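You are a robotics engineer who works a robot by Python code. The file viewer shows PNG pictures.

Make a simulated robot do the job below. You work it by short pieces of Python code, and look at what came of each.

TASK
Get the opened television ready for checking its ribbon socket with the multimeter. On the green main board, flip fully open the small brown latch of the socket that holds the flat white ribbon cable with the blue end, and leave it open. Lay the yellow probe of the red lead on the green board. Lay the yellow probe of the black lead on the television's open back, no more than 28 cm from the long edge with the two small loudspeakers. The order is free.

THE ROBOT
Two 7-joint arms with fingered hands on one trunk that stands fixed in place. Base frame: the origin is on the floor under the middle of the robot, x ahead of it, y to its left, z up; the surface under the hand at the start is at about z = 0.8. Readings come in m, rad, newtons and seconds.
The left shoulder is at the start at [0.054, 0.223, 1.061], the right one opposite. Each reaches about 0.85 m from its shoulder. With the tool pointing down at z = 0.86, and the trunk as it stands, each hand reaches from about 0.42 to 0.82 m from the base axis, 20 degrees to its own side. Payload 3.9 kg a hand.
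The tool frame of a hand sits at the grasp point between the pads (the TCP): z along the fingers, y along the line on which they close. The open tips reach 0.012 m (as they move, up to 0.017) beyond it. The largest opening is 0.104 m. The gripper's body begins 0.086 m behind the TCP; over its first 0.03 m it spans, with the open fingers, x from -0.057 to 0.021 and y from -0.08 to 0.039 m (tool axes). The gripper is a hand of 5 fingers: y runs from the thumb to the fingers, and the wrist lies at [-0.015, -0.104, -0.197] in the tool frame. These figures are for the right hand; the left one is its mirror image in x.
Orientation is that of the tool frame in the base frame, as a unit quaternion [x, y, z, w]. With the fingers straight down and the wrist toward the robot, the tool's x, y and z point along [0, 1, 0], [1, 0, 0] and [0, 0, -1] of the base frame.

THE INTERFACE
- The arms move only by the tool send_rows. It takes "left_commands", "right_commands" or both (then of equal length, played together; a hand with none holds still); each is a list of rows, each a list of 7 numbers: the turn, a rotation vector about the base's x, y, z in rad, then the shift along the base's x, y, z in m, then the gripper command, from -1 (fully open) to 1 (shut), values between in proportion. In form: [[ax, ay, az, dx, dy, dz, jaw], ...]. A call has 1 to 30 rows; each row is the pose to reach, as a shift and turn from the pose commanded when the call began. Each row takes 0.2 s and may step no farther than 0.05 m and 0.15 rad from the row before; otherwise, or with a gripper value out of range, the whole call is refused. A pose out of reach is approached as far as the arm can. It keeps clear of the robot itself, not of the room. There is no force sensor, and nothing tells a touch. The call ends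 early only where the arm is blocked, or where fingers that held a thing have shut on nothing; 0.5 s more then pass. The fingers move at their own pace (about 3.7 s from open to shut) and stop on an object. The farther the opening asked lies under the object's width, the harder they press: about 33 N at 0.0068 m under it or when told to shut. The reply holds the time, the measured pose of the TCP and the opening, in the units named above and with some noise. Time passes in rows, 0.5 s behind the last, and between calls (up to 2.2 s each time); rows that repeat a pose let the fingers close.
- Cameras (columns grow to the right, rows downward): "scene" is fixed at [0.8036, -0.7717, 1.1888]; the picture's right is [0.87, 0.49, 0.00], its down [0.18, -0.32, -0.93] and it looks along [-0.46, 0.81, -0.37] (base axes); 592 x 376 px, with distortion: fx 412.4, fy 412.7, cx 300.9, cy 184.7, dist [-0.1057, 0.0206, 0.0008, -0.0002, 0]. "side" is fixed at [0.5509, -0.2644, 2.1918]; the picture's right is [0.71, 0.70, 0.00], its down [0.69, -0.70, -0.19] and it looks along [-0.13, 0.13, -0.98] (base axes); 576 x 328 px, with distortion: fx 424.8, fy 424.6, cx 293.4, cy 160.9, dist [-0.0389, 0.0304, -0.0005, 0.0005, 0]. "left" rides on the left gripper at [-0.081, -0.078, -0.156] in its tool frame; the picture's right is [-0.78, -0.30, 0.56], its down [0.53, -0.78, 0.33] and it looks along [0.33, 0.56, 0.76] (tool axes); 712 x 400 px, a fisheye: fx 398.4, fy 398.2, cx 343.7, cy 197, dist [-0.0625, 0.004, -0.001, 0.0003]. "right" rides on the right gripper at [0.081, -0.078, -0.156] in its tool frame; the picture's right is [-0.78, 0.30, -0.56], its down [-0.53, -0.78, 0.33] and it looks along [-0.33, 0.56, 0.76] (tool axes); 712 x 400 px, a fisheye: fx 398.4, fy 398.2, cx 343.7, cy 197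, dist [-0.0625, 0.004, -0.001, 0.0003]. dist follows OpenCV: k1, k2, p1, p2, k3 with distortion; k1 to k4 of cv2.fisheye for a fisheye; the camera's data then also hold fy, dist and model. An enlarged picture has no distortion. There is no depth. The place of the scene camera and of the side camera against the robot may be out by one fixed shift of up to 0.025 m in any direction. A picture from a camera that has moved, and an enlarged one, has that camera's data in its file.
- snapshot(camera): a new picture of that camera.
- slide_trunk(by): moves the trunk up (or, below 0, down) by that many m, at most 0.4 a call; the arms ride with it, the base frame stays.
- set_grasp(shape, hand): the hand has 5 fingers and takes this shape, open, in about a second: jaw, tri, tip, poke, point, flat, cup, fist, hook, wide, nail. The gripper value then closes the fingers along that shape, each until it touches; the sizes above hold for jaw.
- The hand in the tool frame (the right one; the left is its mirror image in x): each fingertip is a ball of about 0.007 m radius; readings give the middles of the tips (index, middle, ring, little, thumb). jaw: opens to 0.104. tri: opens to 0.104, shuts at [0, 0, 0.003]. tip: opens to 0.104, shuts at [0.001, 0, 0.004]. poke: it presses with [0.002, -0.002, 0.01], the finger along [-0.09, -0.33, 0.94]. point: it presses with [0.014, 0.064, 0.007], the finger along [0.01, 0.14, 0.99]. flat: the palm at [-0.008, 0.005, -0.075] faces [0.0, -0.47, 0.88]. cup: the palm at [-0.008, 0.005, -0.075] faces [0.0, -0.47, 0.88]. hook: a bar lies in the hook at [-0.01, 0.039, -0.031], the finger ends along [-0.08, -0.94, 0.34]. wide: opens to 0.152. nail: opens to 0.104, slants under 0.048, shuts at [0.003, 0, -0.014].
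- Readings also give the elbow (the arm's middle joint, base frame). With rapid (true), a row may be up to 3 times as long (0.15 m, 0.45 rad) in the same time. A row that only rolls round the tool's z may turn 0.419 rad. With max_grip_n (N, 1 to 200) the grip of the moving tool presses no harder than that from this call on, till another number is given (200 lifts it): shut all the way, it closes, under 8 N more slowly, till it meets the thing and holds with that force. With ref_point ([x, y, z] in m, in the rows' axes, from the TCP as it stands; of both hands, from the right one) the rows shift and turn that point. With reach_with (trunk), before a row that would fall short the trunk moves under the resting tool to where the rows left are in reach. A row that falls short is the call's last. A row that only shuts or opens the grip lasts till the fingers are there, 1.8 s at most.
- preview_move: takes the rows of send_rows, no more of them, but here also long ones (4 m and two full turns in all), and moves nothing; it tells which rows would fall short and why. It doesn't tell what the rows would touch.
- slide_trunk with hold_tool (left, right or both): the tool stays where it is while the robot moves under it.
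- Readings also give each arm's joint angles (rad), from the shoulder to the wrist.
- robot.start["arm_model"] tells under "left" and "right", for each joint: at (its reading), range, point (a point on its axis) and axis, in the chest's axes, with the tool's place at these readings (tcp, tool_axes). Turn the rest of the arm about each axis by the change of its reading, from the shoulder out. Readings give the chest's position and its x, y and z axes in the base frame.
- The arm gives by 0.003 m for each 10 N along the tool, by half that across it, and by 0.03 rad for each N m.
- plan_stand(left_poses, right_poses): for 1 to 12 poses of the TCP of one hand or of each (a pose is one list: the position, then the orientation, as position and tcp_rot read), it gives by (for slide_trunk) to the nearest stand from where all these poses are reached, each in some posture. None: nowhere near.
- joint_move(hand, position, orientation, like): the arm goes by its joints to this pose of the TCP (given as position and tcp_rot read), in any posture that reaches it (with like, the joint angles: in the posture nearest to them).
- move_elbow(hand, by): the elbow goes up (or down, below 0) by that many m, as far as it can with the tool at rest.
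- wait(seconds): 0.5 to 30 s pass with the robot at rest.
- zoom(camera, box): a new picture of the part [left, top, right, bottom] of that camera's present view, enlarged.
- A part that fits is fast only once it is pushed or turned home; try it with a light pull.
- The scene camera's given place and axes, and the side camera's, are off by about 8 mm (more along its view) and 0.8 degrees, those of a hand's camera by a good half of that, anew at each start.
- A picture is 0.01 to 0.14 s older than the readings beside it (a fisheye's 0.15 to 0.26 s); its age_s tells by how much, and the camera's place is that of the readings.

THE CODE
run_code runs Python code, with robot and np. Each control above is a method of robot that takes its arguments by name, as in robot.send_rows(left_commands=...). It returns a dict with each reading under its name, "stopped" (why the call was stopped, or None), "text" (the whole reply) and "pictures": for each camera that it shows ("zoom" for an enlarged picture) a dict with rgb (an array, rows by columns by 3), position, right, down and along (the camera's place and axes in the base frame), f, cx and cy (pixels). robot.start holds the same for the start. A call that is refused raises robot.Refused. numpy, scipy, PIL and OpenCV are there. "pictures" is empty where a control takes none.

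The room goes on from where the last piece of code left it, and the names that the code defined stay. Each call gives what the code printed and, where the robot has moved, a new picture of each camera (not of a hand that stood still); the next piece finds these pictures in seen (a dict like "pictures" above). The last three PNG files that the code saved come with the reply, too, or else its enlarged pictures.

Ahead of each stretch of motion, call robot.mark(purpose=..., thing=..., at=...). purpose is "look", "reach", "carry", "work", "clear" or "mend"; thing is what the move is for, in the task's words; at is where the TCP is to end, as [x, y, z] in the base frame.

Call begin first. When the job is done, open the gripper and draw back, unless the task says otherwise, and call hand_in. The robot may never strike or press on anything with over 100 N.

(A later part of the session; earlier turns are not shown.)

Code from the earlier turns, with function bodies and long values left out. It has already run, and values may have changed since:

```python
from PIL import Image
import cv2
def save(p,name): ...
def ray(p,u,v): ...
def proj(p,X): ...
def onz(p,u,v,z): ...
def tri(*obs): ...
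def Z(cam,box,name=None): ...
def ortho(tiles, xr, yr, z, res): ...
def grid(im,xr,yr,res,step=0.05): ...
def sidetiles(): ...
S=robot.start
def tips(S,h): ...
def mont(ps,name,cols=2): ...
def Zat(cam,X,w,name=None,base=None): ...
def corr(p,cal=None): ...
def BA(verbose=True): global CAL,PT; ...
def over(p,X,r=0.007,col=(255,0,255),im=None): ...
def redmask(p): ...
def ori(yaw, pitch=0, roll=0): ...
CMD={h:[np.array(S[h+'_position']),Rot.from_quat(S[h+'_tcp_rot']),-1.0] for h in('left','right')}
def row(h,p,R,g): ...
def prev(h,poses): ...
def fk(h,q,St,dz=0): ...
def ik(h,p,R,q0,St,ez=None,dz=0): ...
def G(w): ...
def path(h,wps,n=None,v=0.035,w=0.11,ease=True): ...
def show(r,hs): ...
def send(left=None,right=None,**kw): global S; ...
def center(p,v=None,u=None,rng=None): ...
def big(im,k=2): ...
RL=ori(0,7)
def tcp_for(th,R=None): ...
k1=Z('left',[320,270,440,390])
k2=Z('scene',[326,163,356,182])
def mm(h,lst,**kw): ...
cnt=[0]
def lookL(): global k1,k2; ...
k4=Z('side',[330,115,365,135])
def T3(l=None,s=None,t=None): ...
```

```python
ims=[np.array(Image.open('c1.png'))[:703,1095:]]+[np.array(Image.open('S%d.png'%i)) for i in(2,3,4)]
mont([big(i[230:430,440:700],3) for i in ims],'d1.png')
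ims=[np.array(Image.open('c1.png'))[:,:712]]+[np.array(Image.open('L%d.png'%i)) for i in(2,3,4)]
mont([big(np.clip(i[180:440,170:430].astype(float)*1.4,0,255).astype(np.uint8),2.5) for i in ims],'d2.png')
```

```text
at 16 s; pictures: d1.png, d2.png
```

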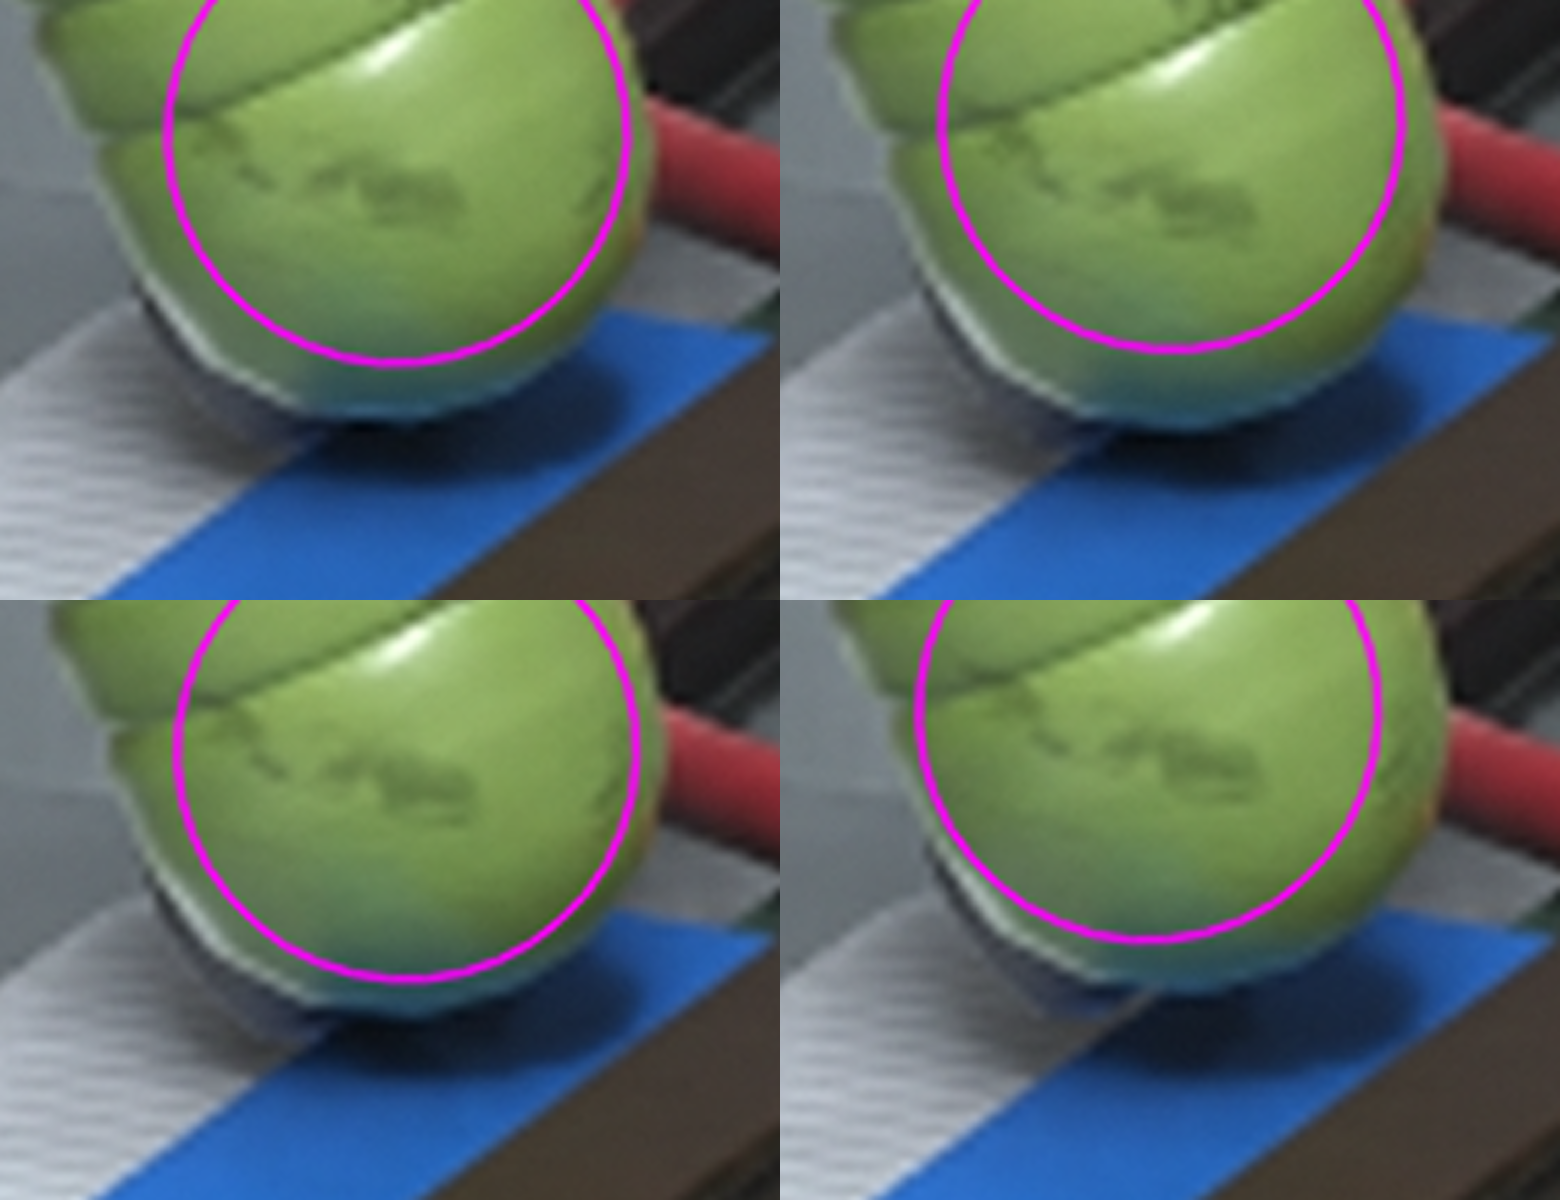

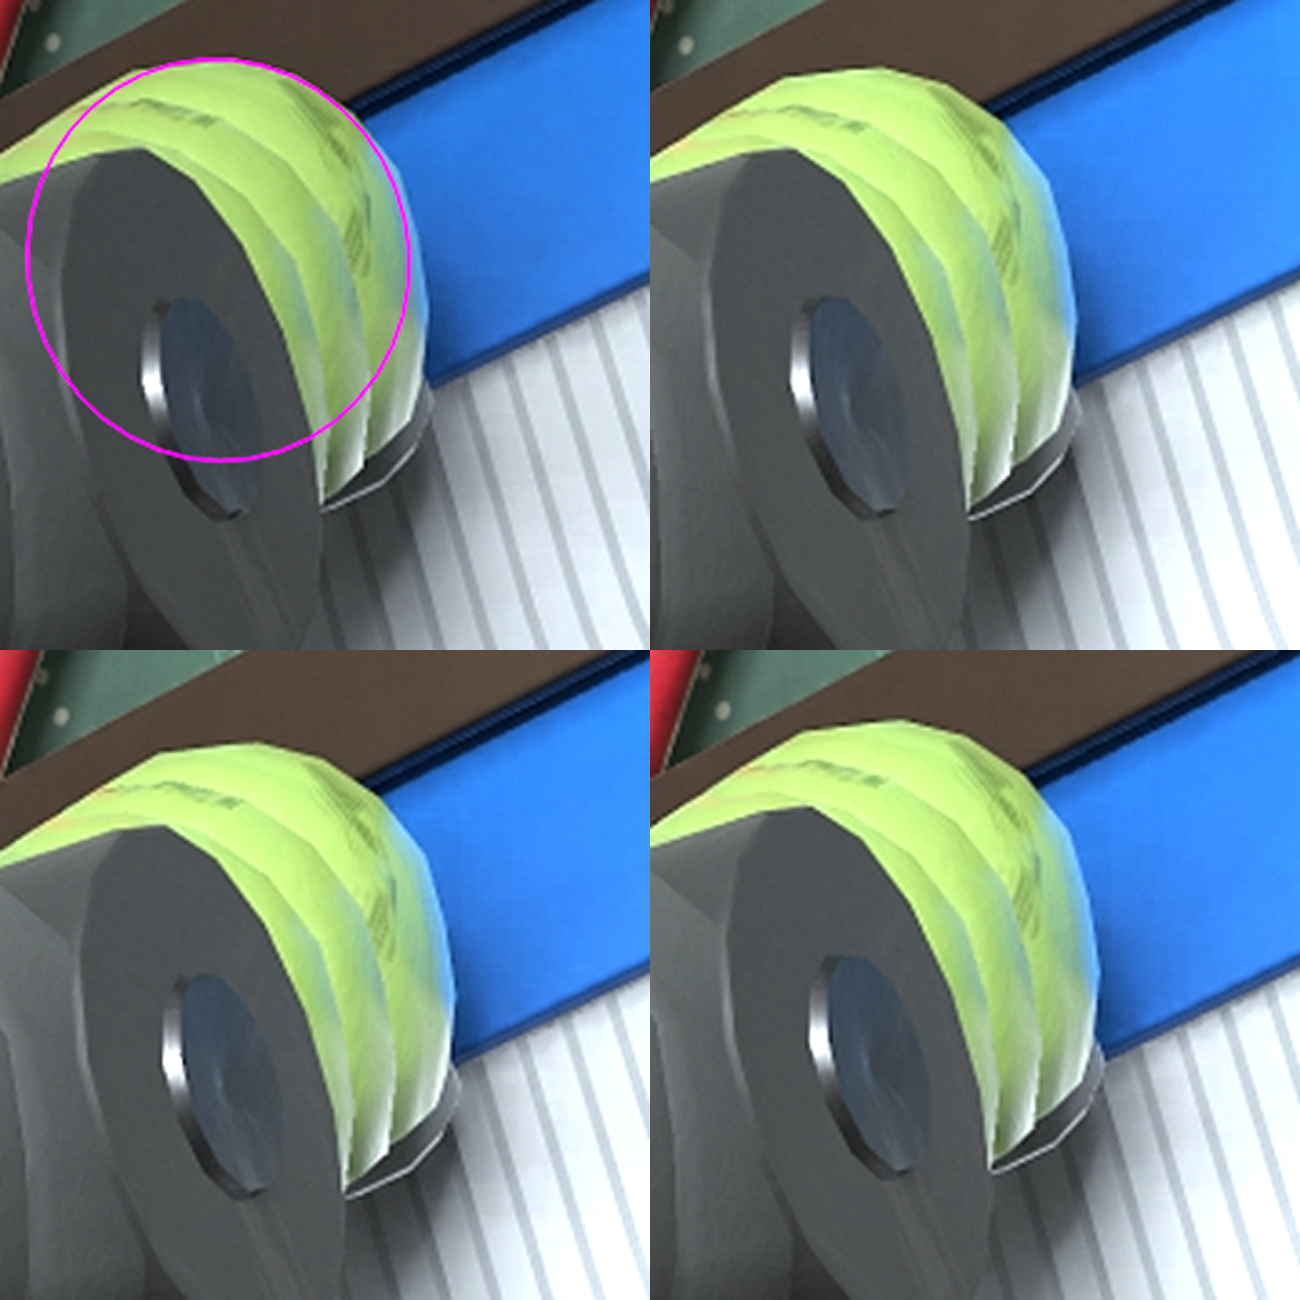

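```python
robot.mark(purpose='reach',thing='small brown latch: thumbnail to its lip',at=(CMD['left'][0]+[0.005,0,0]).round(4).tolist())
r=mm('left',[(-1.5,0,1.0),(-0.5,0,2.2),(2,0,2.0),(4,0,1.0),(5,0,0.0),(5,0,0.0)])
def lookL():
    global k1,k2
    k1=Z('left',[320,270,440,390]); k2=Z('scene',[326,163,356,182])
    cnt[0]+=1
    save(k1,'L%d.png'%cnt[0]); im=big(k2,1.85); Image.fromarray(im).save('S%d.png'%cnt[0])
    Image.fromarray(big(im[230:530,440:840],2.5)).save('C%d.png'%cnt[0])
lookL()
```

```text
t 17.3 stopped None chest [0.0153, 0.0003, 1.0666]
left pos [0.4416, 0.1072, 0.8501] cmd [0.4422 0.105  0.8513] roterr [0.0042 0.0018 0.0017] gap 0.0387 elbow [0.3076, 0.4218, 1.0111] q [1.518, 0.716, -1.459, 2.358, 0.672, -1.679, 1.545]
 tips tool [[0.0006, 0.0266, 0.0046], [0.0087, -0.0034, -0.047], [0.0249, -0.0065, -0.0553], [0.037, -0.0073, -0.0621], [-0.0006, -0.0281, 0.0032]]
 tips base [[0.4686, 0.1079, 0.8487], [0.4326, 0.1157, 0.8964], [0.4285, 0.1319, 0.9043], [0.4268, 0.1439, 0.911], [0.4141, 0.1066, 0.8435]]
at 17 s; pictures: scene, left, side, L5.png, S5.png, C5.png
```

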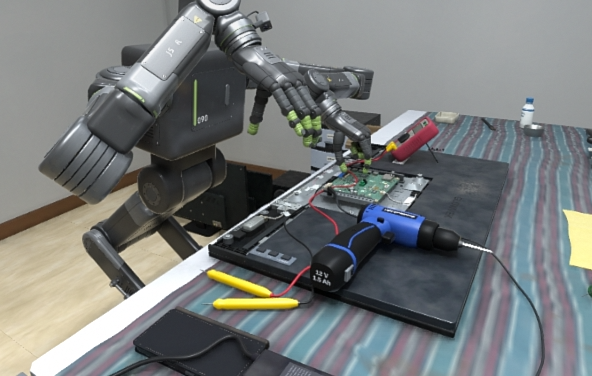

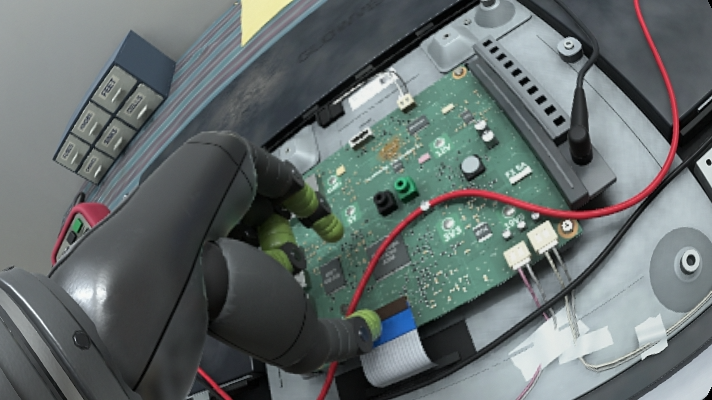

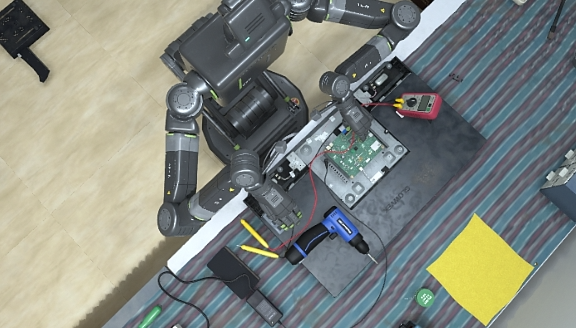

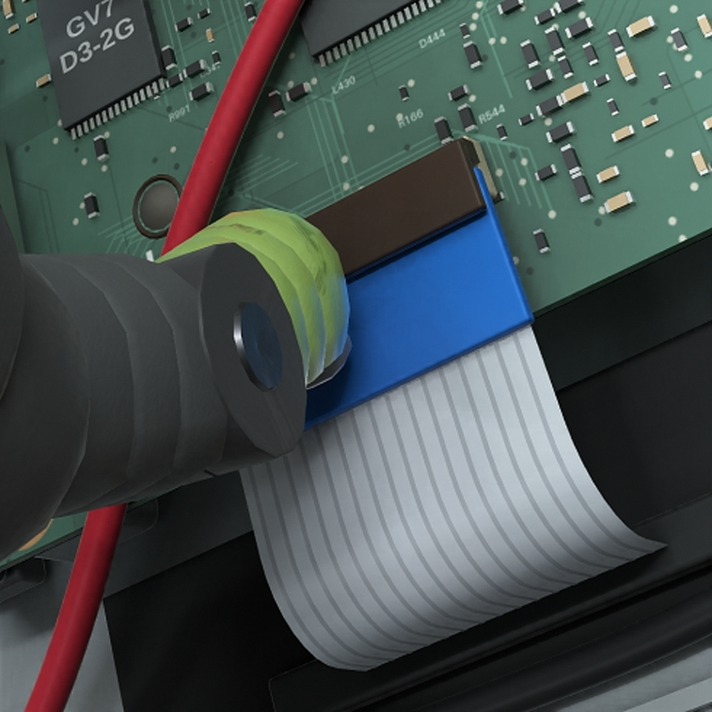

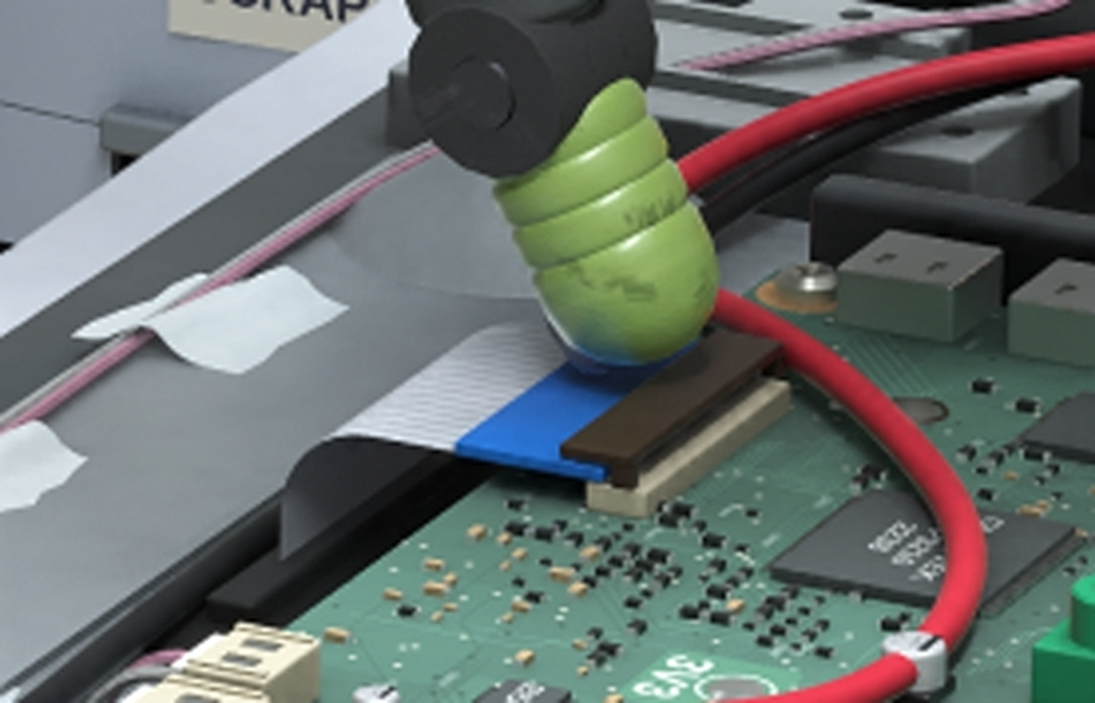

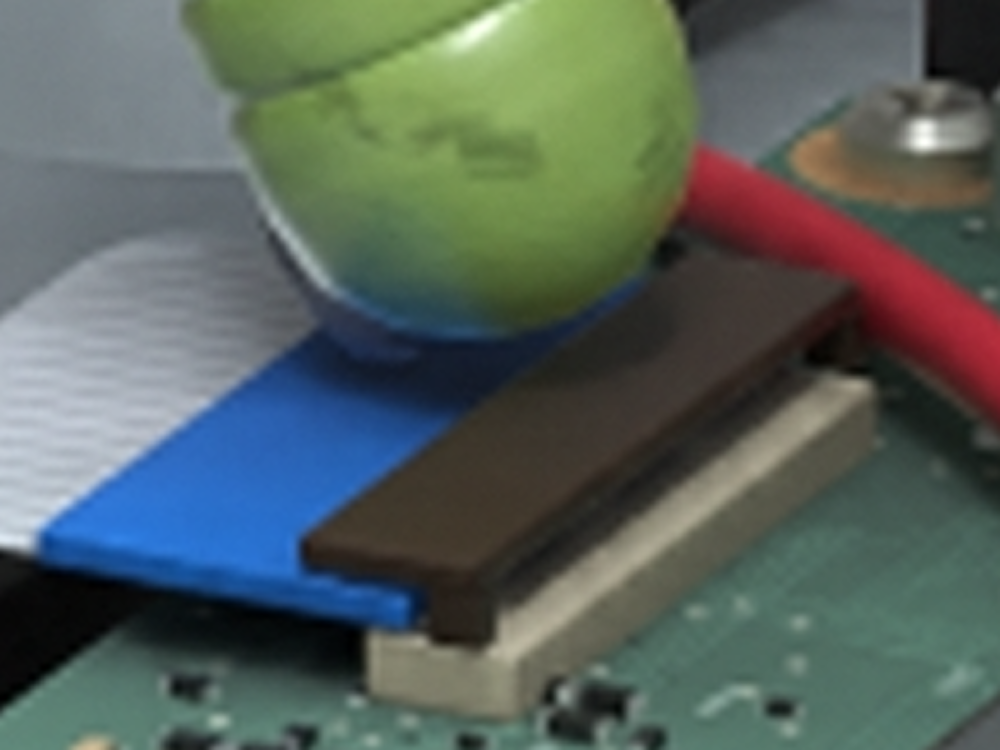

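```python
NT=np.array([0,-0.0278,0.0033])+RL.inv().apply([-0.004,0,-0.0098])   # nail tip in the tool frame
def nailcmd(): return CMD['left'][0]+CMD['left'][1].apply(NT)
R2=ori(0,14)
g=nailcmd()+[0.0012,0,-0.0012]-R2.apply(NT)
sol=ik('left',g,R2,np.array(S['left_joint angles']),S,1.01);print(sol)
if sol[0][3]<2.50:
    r=send(left=path('left',[(g,R2,G(0.04))],n=6))
    lookL()
```

```text
(array([ 1.52,  0.71, -1.54,  2.41,  0.5 , -1.69,  1.61]), array([0.309, 0.422, 1.01 ]), 0.0)
t 18.8 stopped None chest [0.0154, 0.0003, 1.0665]
left pos [0.4407, 0.1061, 0.8536] cmd [0.4412 0.105  0.8537] roterr [0.0028 0.0005 0.0003] gap 0.0387 elbow [0.3087, 0.4246, 1.001] q [1.494, 0.716, -1.508, 2.421, 0.496, -1.714, 1.59]
 tips tool [[0.0006, 0.0266, 0.0046], [0.0087, -0.0034, -0.047], [0.0249, -0.0065, -0.0553], [0.037, -0.0073, -0.0621], [-0.0006, -0.0281, 0.0032]]
 tips base [[0.4676, 0.1067, 0.8556], [0.4261, 0.1147, 0.8984], [0.421, 0.1308, 0.9058], [0.4186, 0.1429, 0.9122], [0.4142, 0.1055, 0.8437]]
at 19 s; pictures: scene, left, side, L6.png, S6.png, C6.png
```

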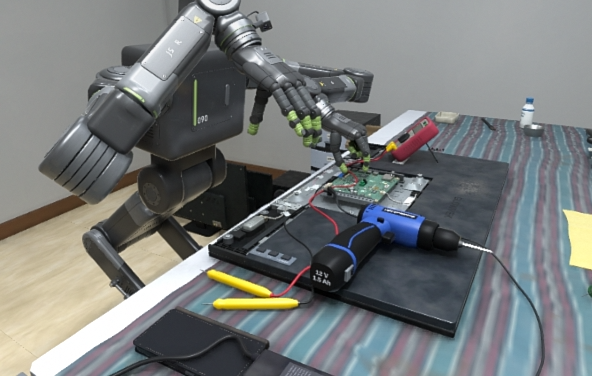

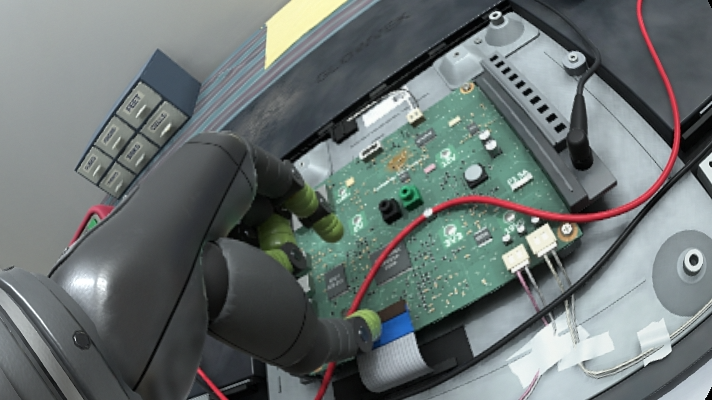

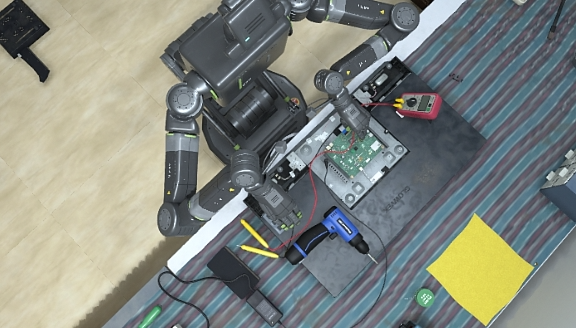

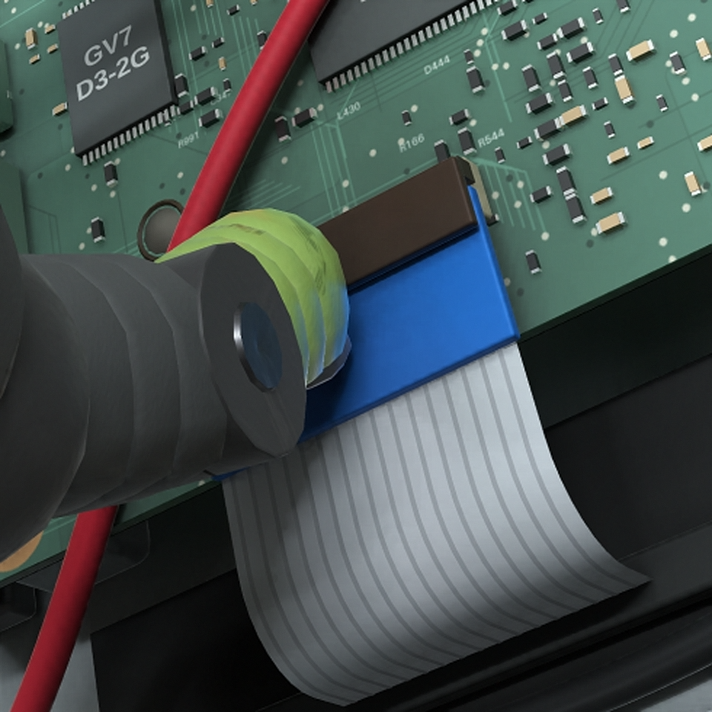

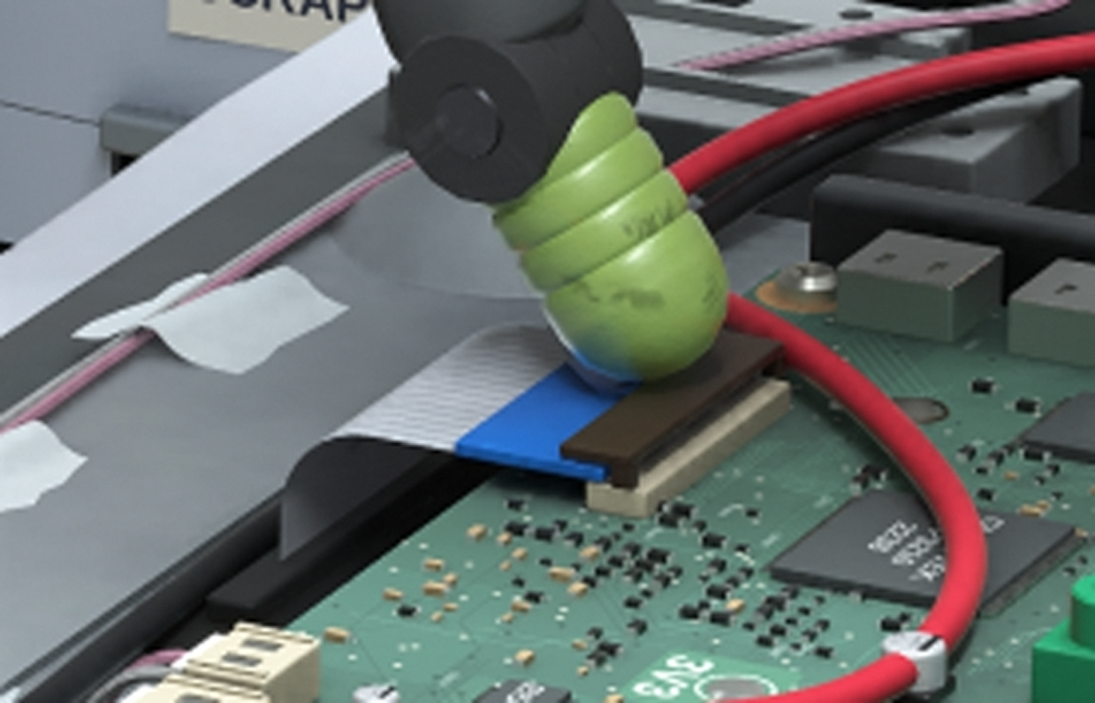

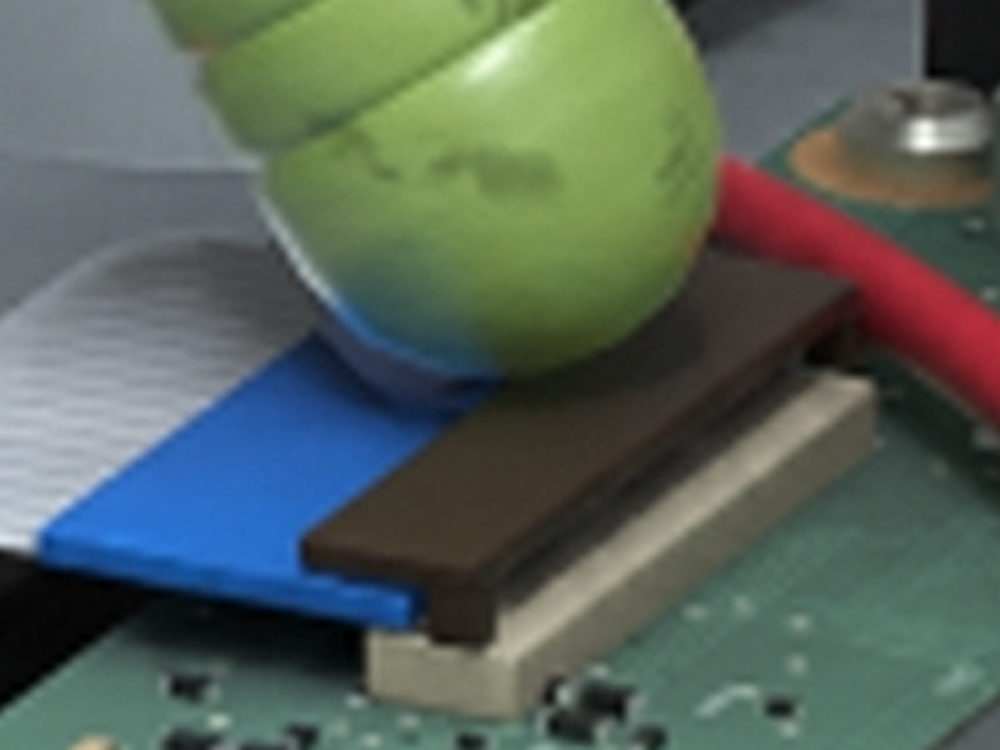

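```python
robot.mark(purpose='work',thing='small brown latch: slide the nail under its lip and flip it up',at=(CMD['left'][0]+[0.004,0,-0.0005]).round(4).tolist())
r=mm('left',[(1,0,-0.5),(2.2,0,-0.6),(3.3,0,-0.6),(4.0,0,-0.5)])
lookL()
```

```text
t 20.0 stopped None chest [0.0155, -0.0009, 1.066]
left pos [0.4439, 0.106, 0.8527] cmd [0.4452 0.105  0.8532] roterr [0.0014 0.002  0.0002] gap 0.0395 elbow [0.3067, 0.4246, 1.001] q [1.494, 0.716, -1.504, 2.41, 0.501, -1.703, 1.585]
 tips tool [[0.0006, 0.0266, 0.0046], [0.0087, -0.0034, -0.047], [0.0249, -0.0065, -0.0553], [0.037, -0.0073, -0.0621], [0.0001, -0.029, 0.0033]]
 tips base [[0.4708, 0.1066, 0.8546], [0.4293, 0.1146, 0.8975], [0.4243, 0.1308, 0.9049], [0.4219, 0.1429, 0.9113], [0.4165, 0.1061, 0.8425]]
at 20 s; pictures: scene, side, L7.png, S7.png, C7.png
```

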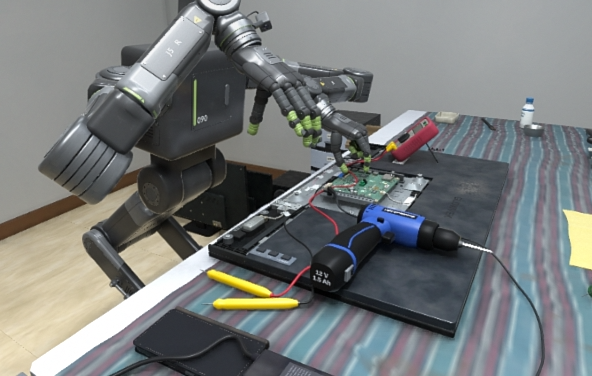

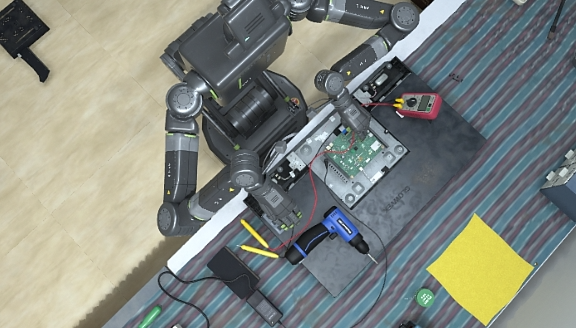

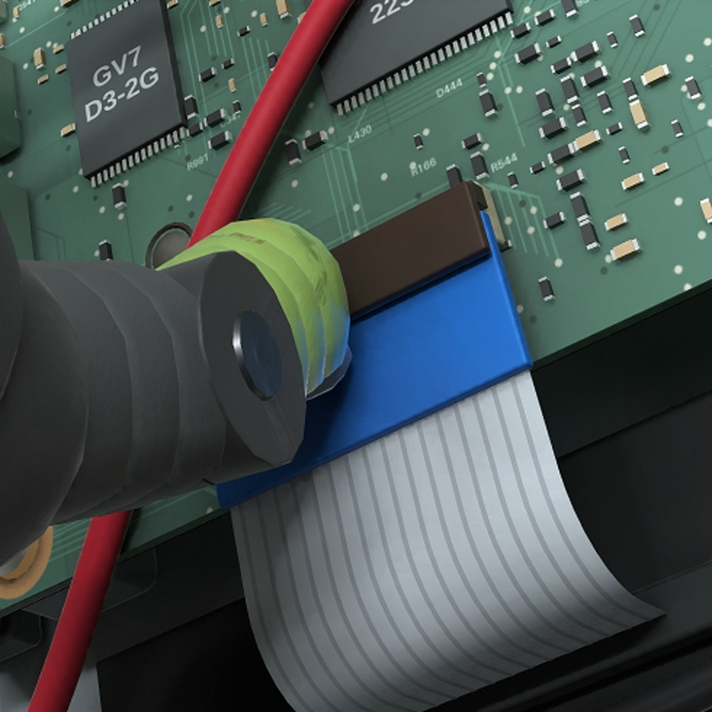

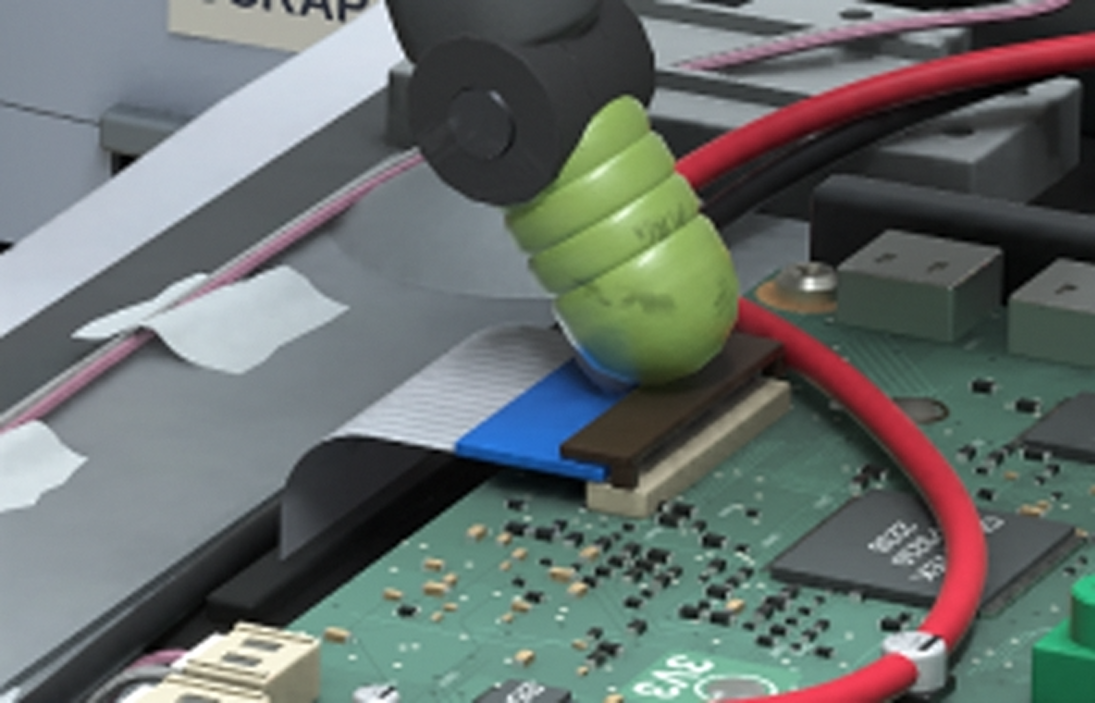

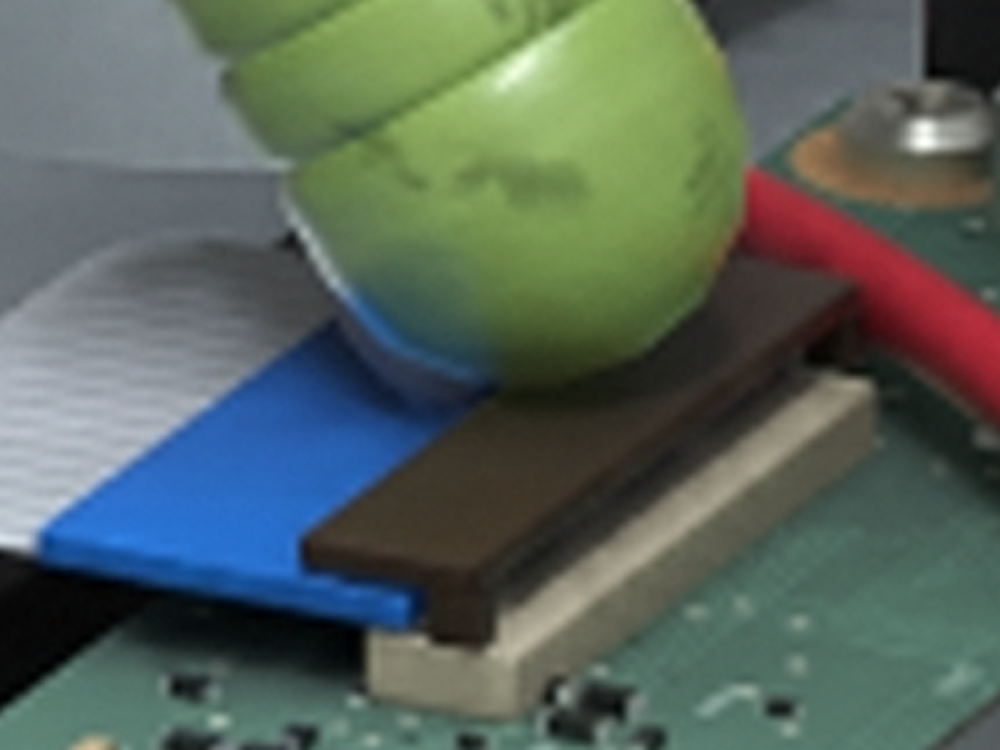

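```python
r=mm('left',[(0,0,0.7),(0,0,1.4),(0.1,0,2.2),(0.2,0,3.0)])
lookL()
```

```text
t 21.3 stopped None chest [0.0157, -0.0007, 1.0659]
left pos [0.4437, 0.1065, 0.8557] cmd [0.4454 0.105  0.8562] roterr [0.0028 0.0005 0.0003] gap 0.0377 elbow [0.3043, 0.4223, 1.001] q [1.497, 0.717, -1.501, 2.412, 0.504, -1.707, 1.583]
 tips tool [[0.0006, 0.0266, 0.0046], [0.0087, -0.0034, -0.047], [0.0249, -0.0065, -0.0553], [0.037, -0.0073, -0.0621], [0.0013, -0.0282, 0.0029]]
 tips base [[0.4706, 0.1071, 0.8577], [0.4291, 0.1151, 0.9005], [0.424, 0.1312, 0.9079], [0.4216, 0.1433, 0.9143], [0.417, 0.1078, 0.8461]]
at 21 s; pictures: scene, side, L8.png, S8.png, C8.png
```

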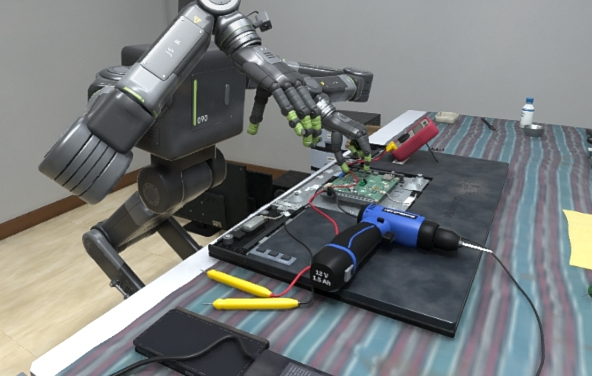

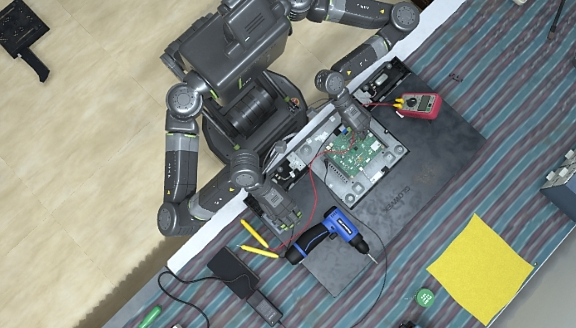

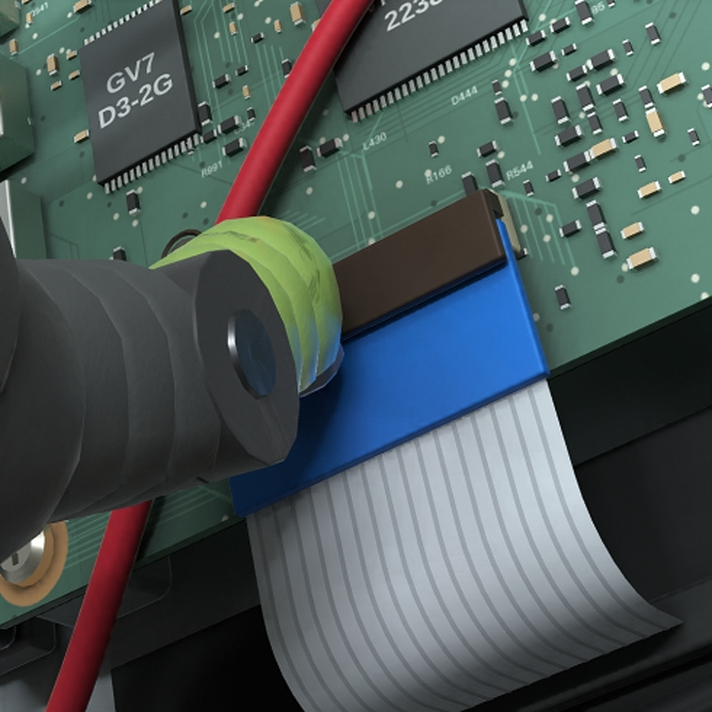

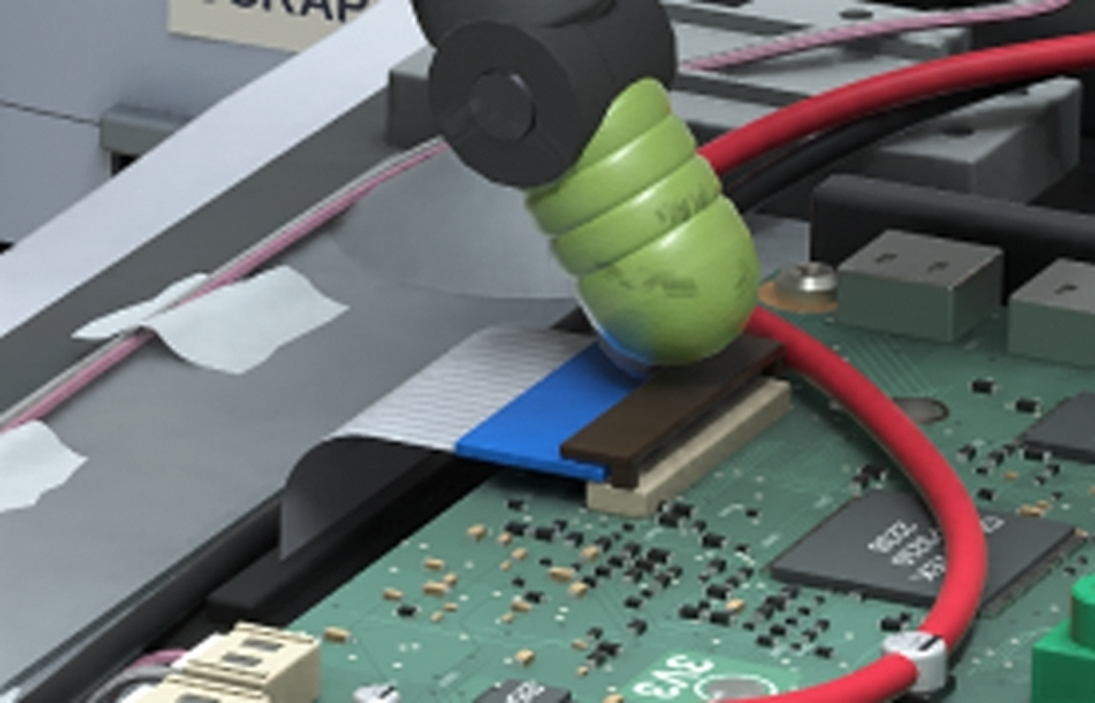

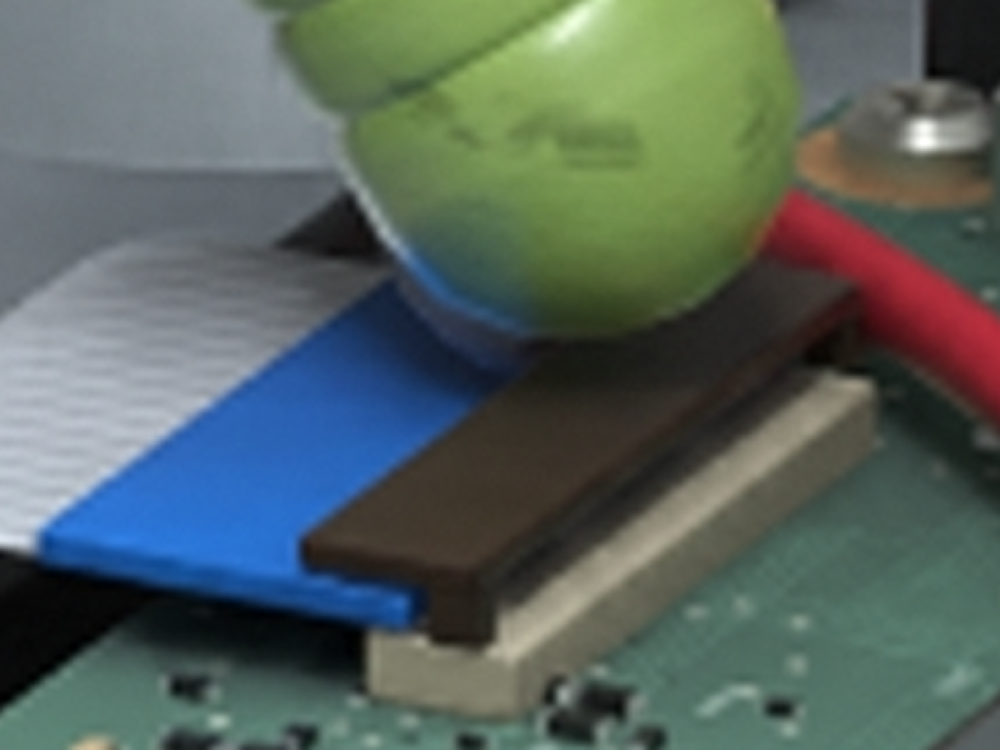

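```python
LA=np.array([0.4160,0.0869,0.8353])
def thumb3(lA_px,ball_l,ball_s,pitch):
    q=corr(k1); dR=ori(0,pitch)*CMD['left'][1].inv()
    for a in('right','down','along'): q[a]=dR.apply(q[a])
    o,dv=ray(q,*lA_px); q['position']=LA-dv*np.linalg.norm(LA-k1['position'])
    X,e=tri((q,*ball_l),(corr(k2),(ball_s[0]+.5)/1.85-.5,(ball_s[1]+.5)/1.85-.5))
    return ((X-LA)*1000).round(2),round(e[0]*1000,2)
def track(ref,img,box,srch=120):
    l,t,r_,b=box;T=ref[t:b,l:r_];L0=max(0,l-srch);T0_=max(0,t-srch)
    m=cv2.matchTemplate(img[T0_:b+srch,L0:r_+srch],T,cv2.TM_CCOEFF_NORMED);_,s,_,loc=cv2.minMaxLoc(m)
    return np.array([loc[0]+L0-l,loc[1]+T0_-t]),round(s,2)
ld=lambda n:np.array(Image.open(n))
def where(i,pitch):
    j=2 if pitch<10 else 6
    a,s1=track(ld('L2.png'),ld('L%d.png'%i),(215,235,325,385),40)
    b,s2=track(ld('L%d.png'%j),ld('L%d.png'%i),(440,215,520,290) if j==2 else (470,295,550,370))
    c,s3=track(ld('S%d.png'%j),ld('S%d.png'%i),(490,170,615,320) if j==2 else (560,190,675,325))
    return thumb3(np.array((443,150) if j==2 else (473,224))+b,np.array((257,292))+a,np.array((578,290) if j==2 else (645,299))+c,pitch),a,(s1,s2,s3)
for i,p in((2,7),(3,7),(4,7),(5,7),(6,14),(7,14),(8,14)): print(i,where(i,p))
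k4=Z('side',[330,115,365,135]);Image.fromarray(big(k4,1.5)).save('c3.png')
t1=Z('scene',[238,118,272,140]);Image.fromarray(big(t1,1.5)).save('c4.png')
t2=Z('scene',[290,125,330,151]);Image.fromarray(big(t2,1.5)).save('c5.png')
```

```text
2 ((array([-6.83, 18.45,  7.7 ]), 0.07), array([0, 0]), (1.0, 1.0, 1.0))
3 ((array([-6.45, 19.22,  6.67]), 0.15), array([10, 12]), (0.98, 0.99, 0.62))
4 ((array([-6.98, 18.27,  8.43]), 0.58), array([8, 3]), (0.98, 1.0, 0.73))
5 ((array([-1.41, 18.9 ,  9.38]), 0.0), array([8, 3]), (0.96, 0.99, 0.71))
6 ((array([-0.51, 18.71,  7.56]), 0.4), array([8, 3]), (0.95, 1.0, 1.0))
7 ((array([ 1.01, 18.83,  7.8 ]), 0.2), array([ 8, 12]), (0.94, 1.0, 0.99))
8 ((array([ 2.39, 20.28,  9.2 ]), 0.04), array([ 1, 10]), (0.95, 1.0, 0.99))
at 21 s; pictures: c3.png, c4.png, c5.png
```

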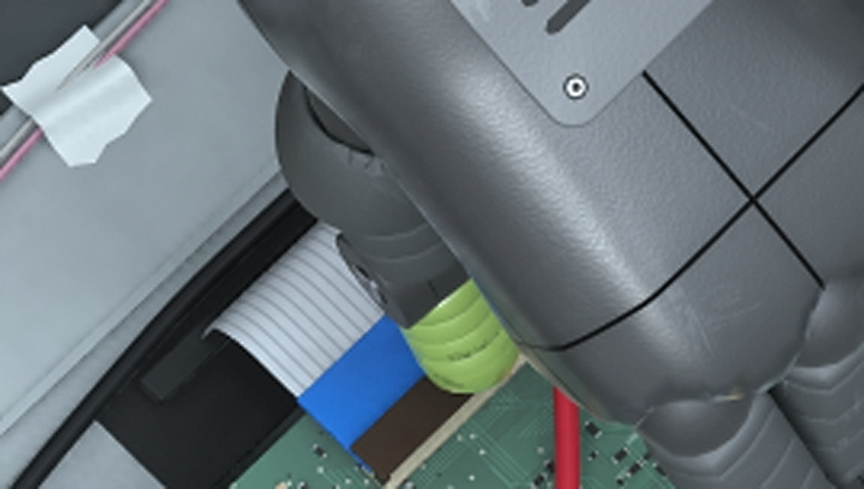

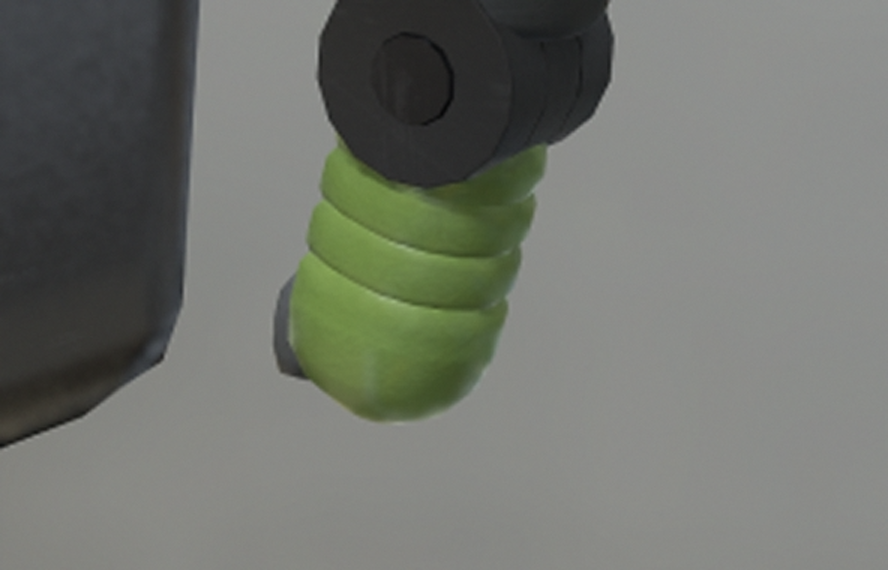

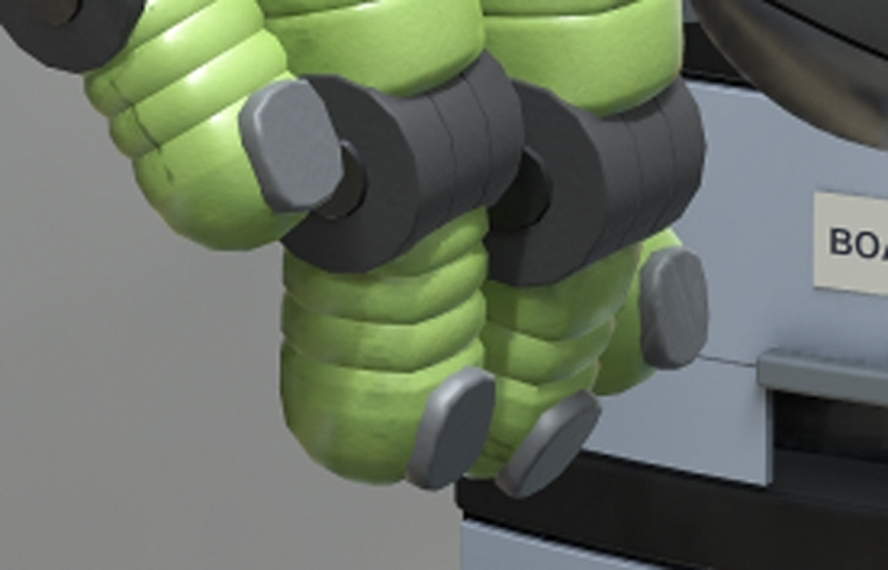

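```python
robot.mark(purpose='mend',thing='small brown latch: set the nail at its lip',at=(CMD['left'][0]+[-0.0015,0,-0.0024]).round(4).tolist())
r=mm('left',[(-1.5,0,0),(-2.6,0,-0.5),(-2.6,0,-1.6),(-2.2,0,-2.4),(-1.5,0,-2.4)])
lookL();print(where(cnt[0],14))
```

```text
t 22.7 stopped None chest [0.0158, 0.0009, 1.0658]
left pos [0.4425, 0.106, 0.8542] cmd [0.4439 0.105  0.8538] roterr [0.0028 0.0005 0.0003] gap 0.0384 elbow [0.3104, 0.4247, 1.0035] q [1.492, 0.716, -1.503, 2.416, 0.497, -1.712, 1.585]
 tips tool [[0.0006, 0.0266, 0.0046], [0.0087, -0.0034, -0.047], [0.0249, -0.0065, -0.0553], [0.037, -0.0073, -0.0621], [0.0004, -0.0284, 0.0033]]
 tips base [[0.4694, 0.1066, 0.8562], [0.4279, 0.1146, 0.899], [0.4228, 0.1307, 0.9064], [0.4204, 0.1428, 0.9128], [0.4157, 0.1064, 0.8441]]
((array([ 1.31, 19.91,  8.48]), 0.08), array([1, 1]), (0.95, 1.0, 0.99))
at 23 s; pictures: scene, side, L9.png, S9.png, C9.png
```

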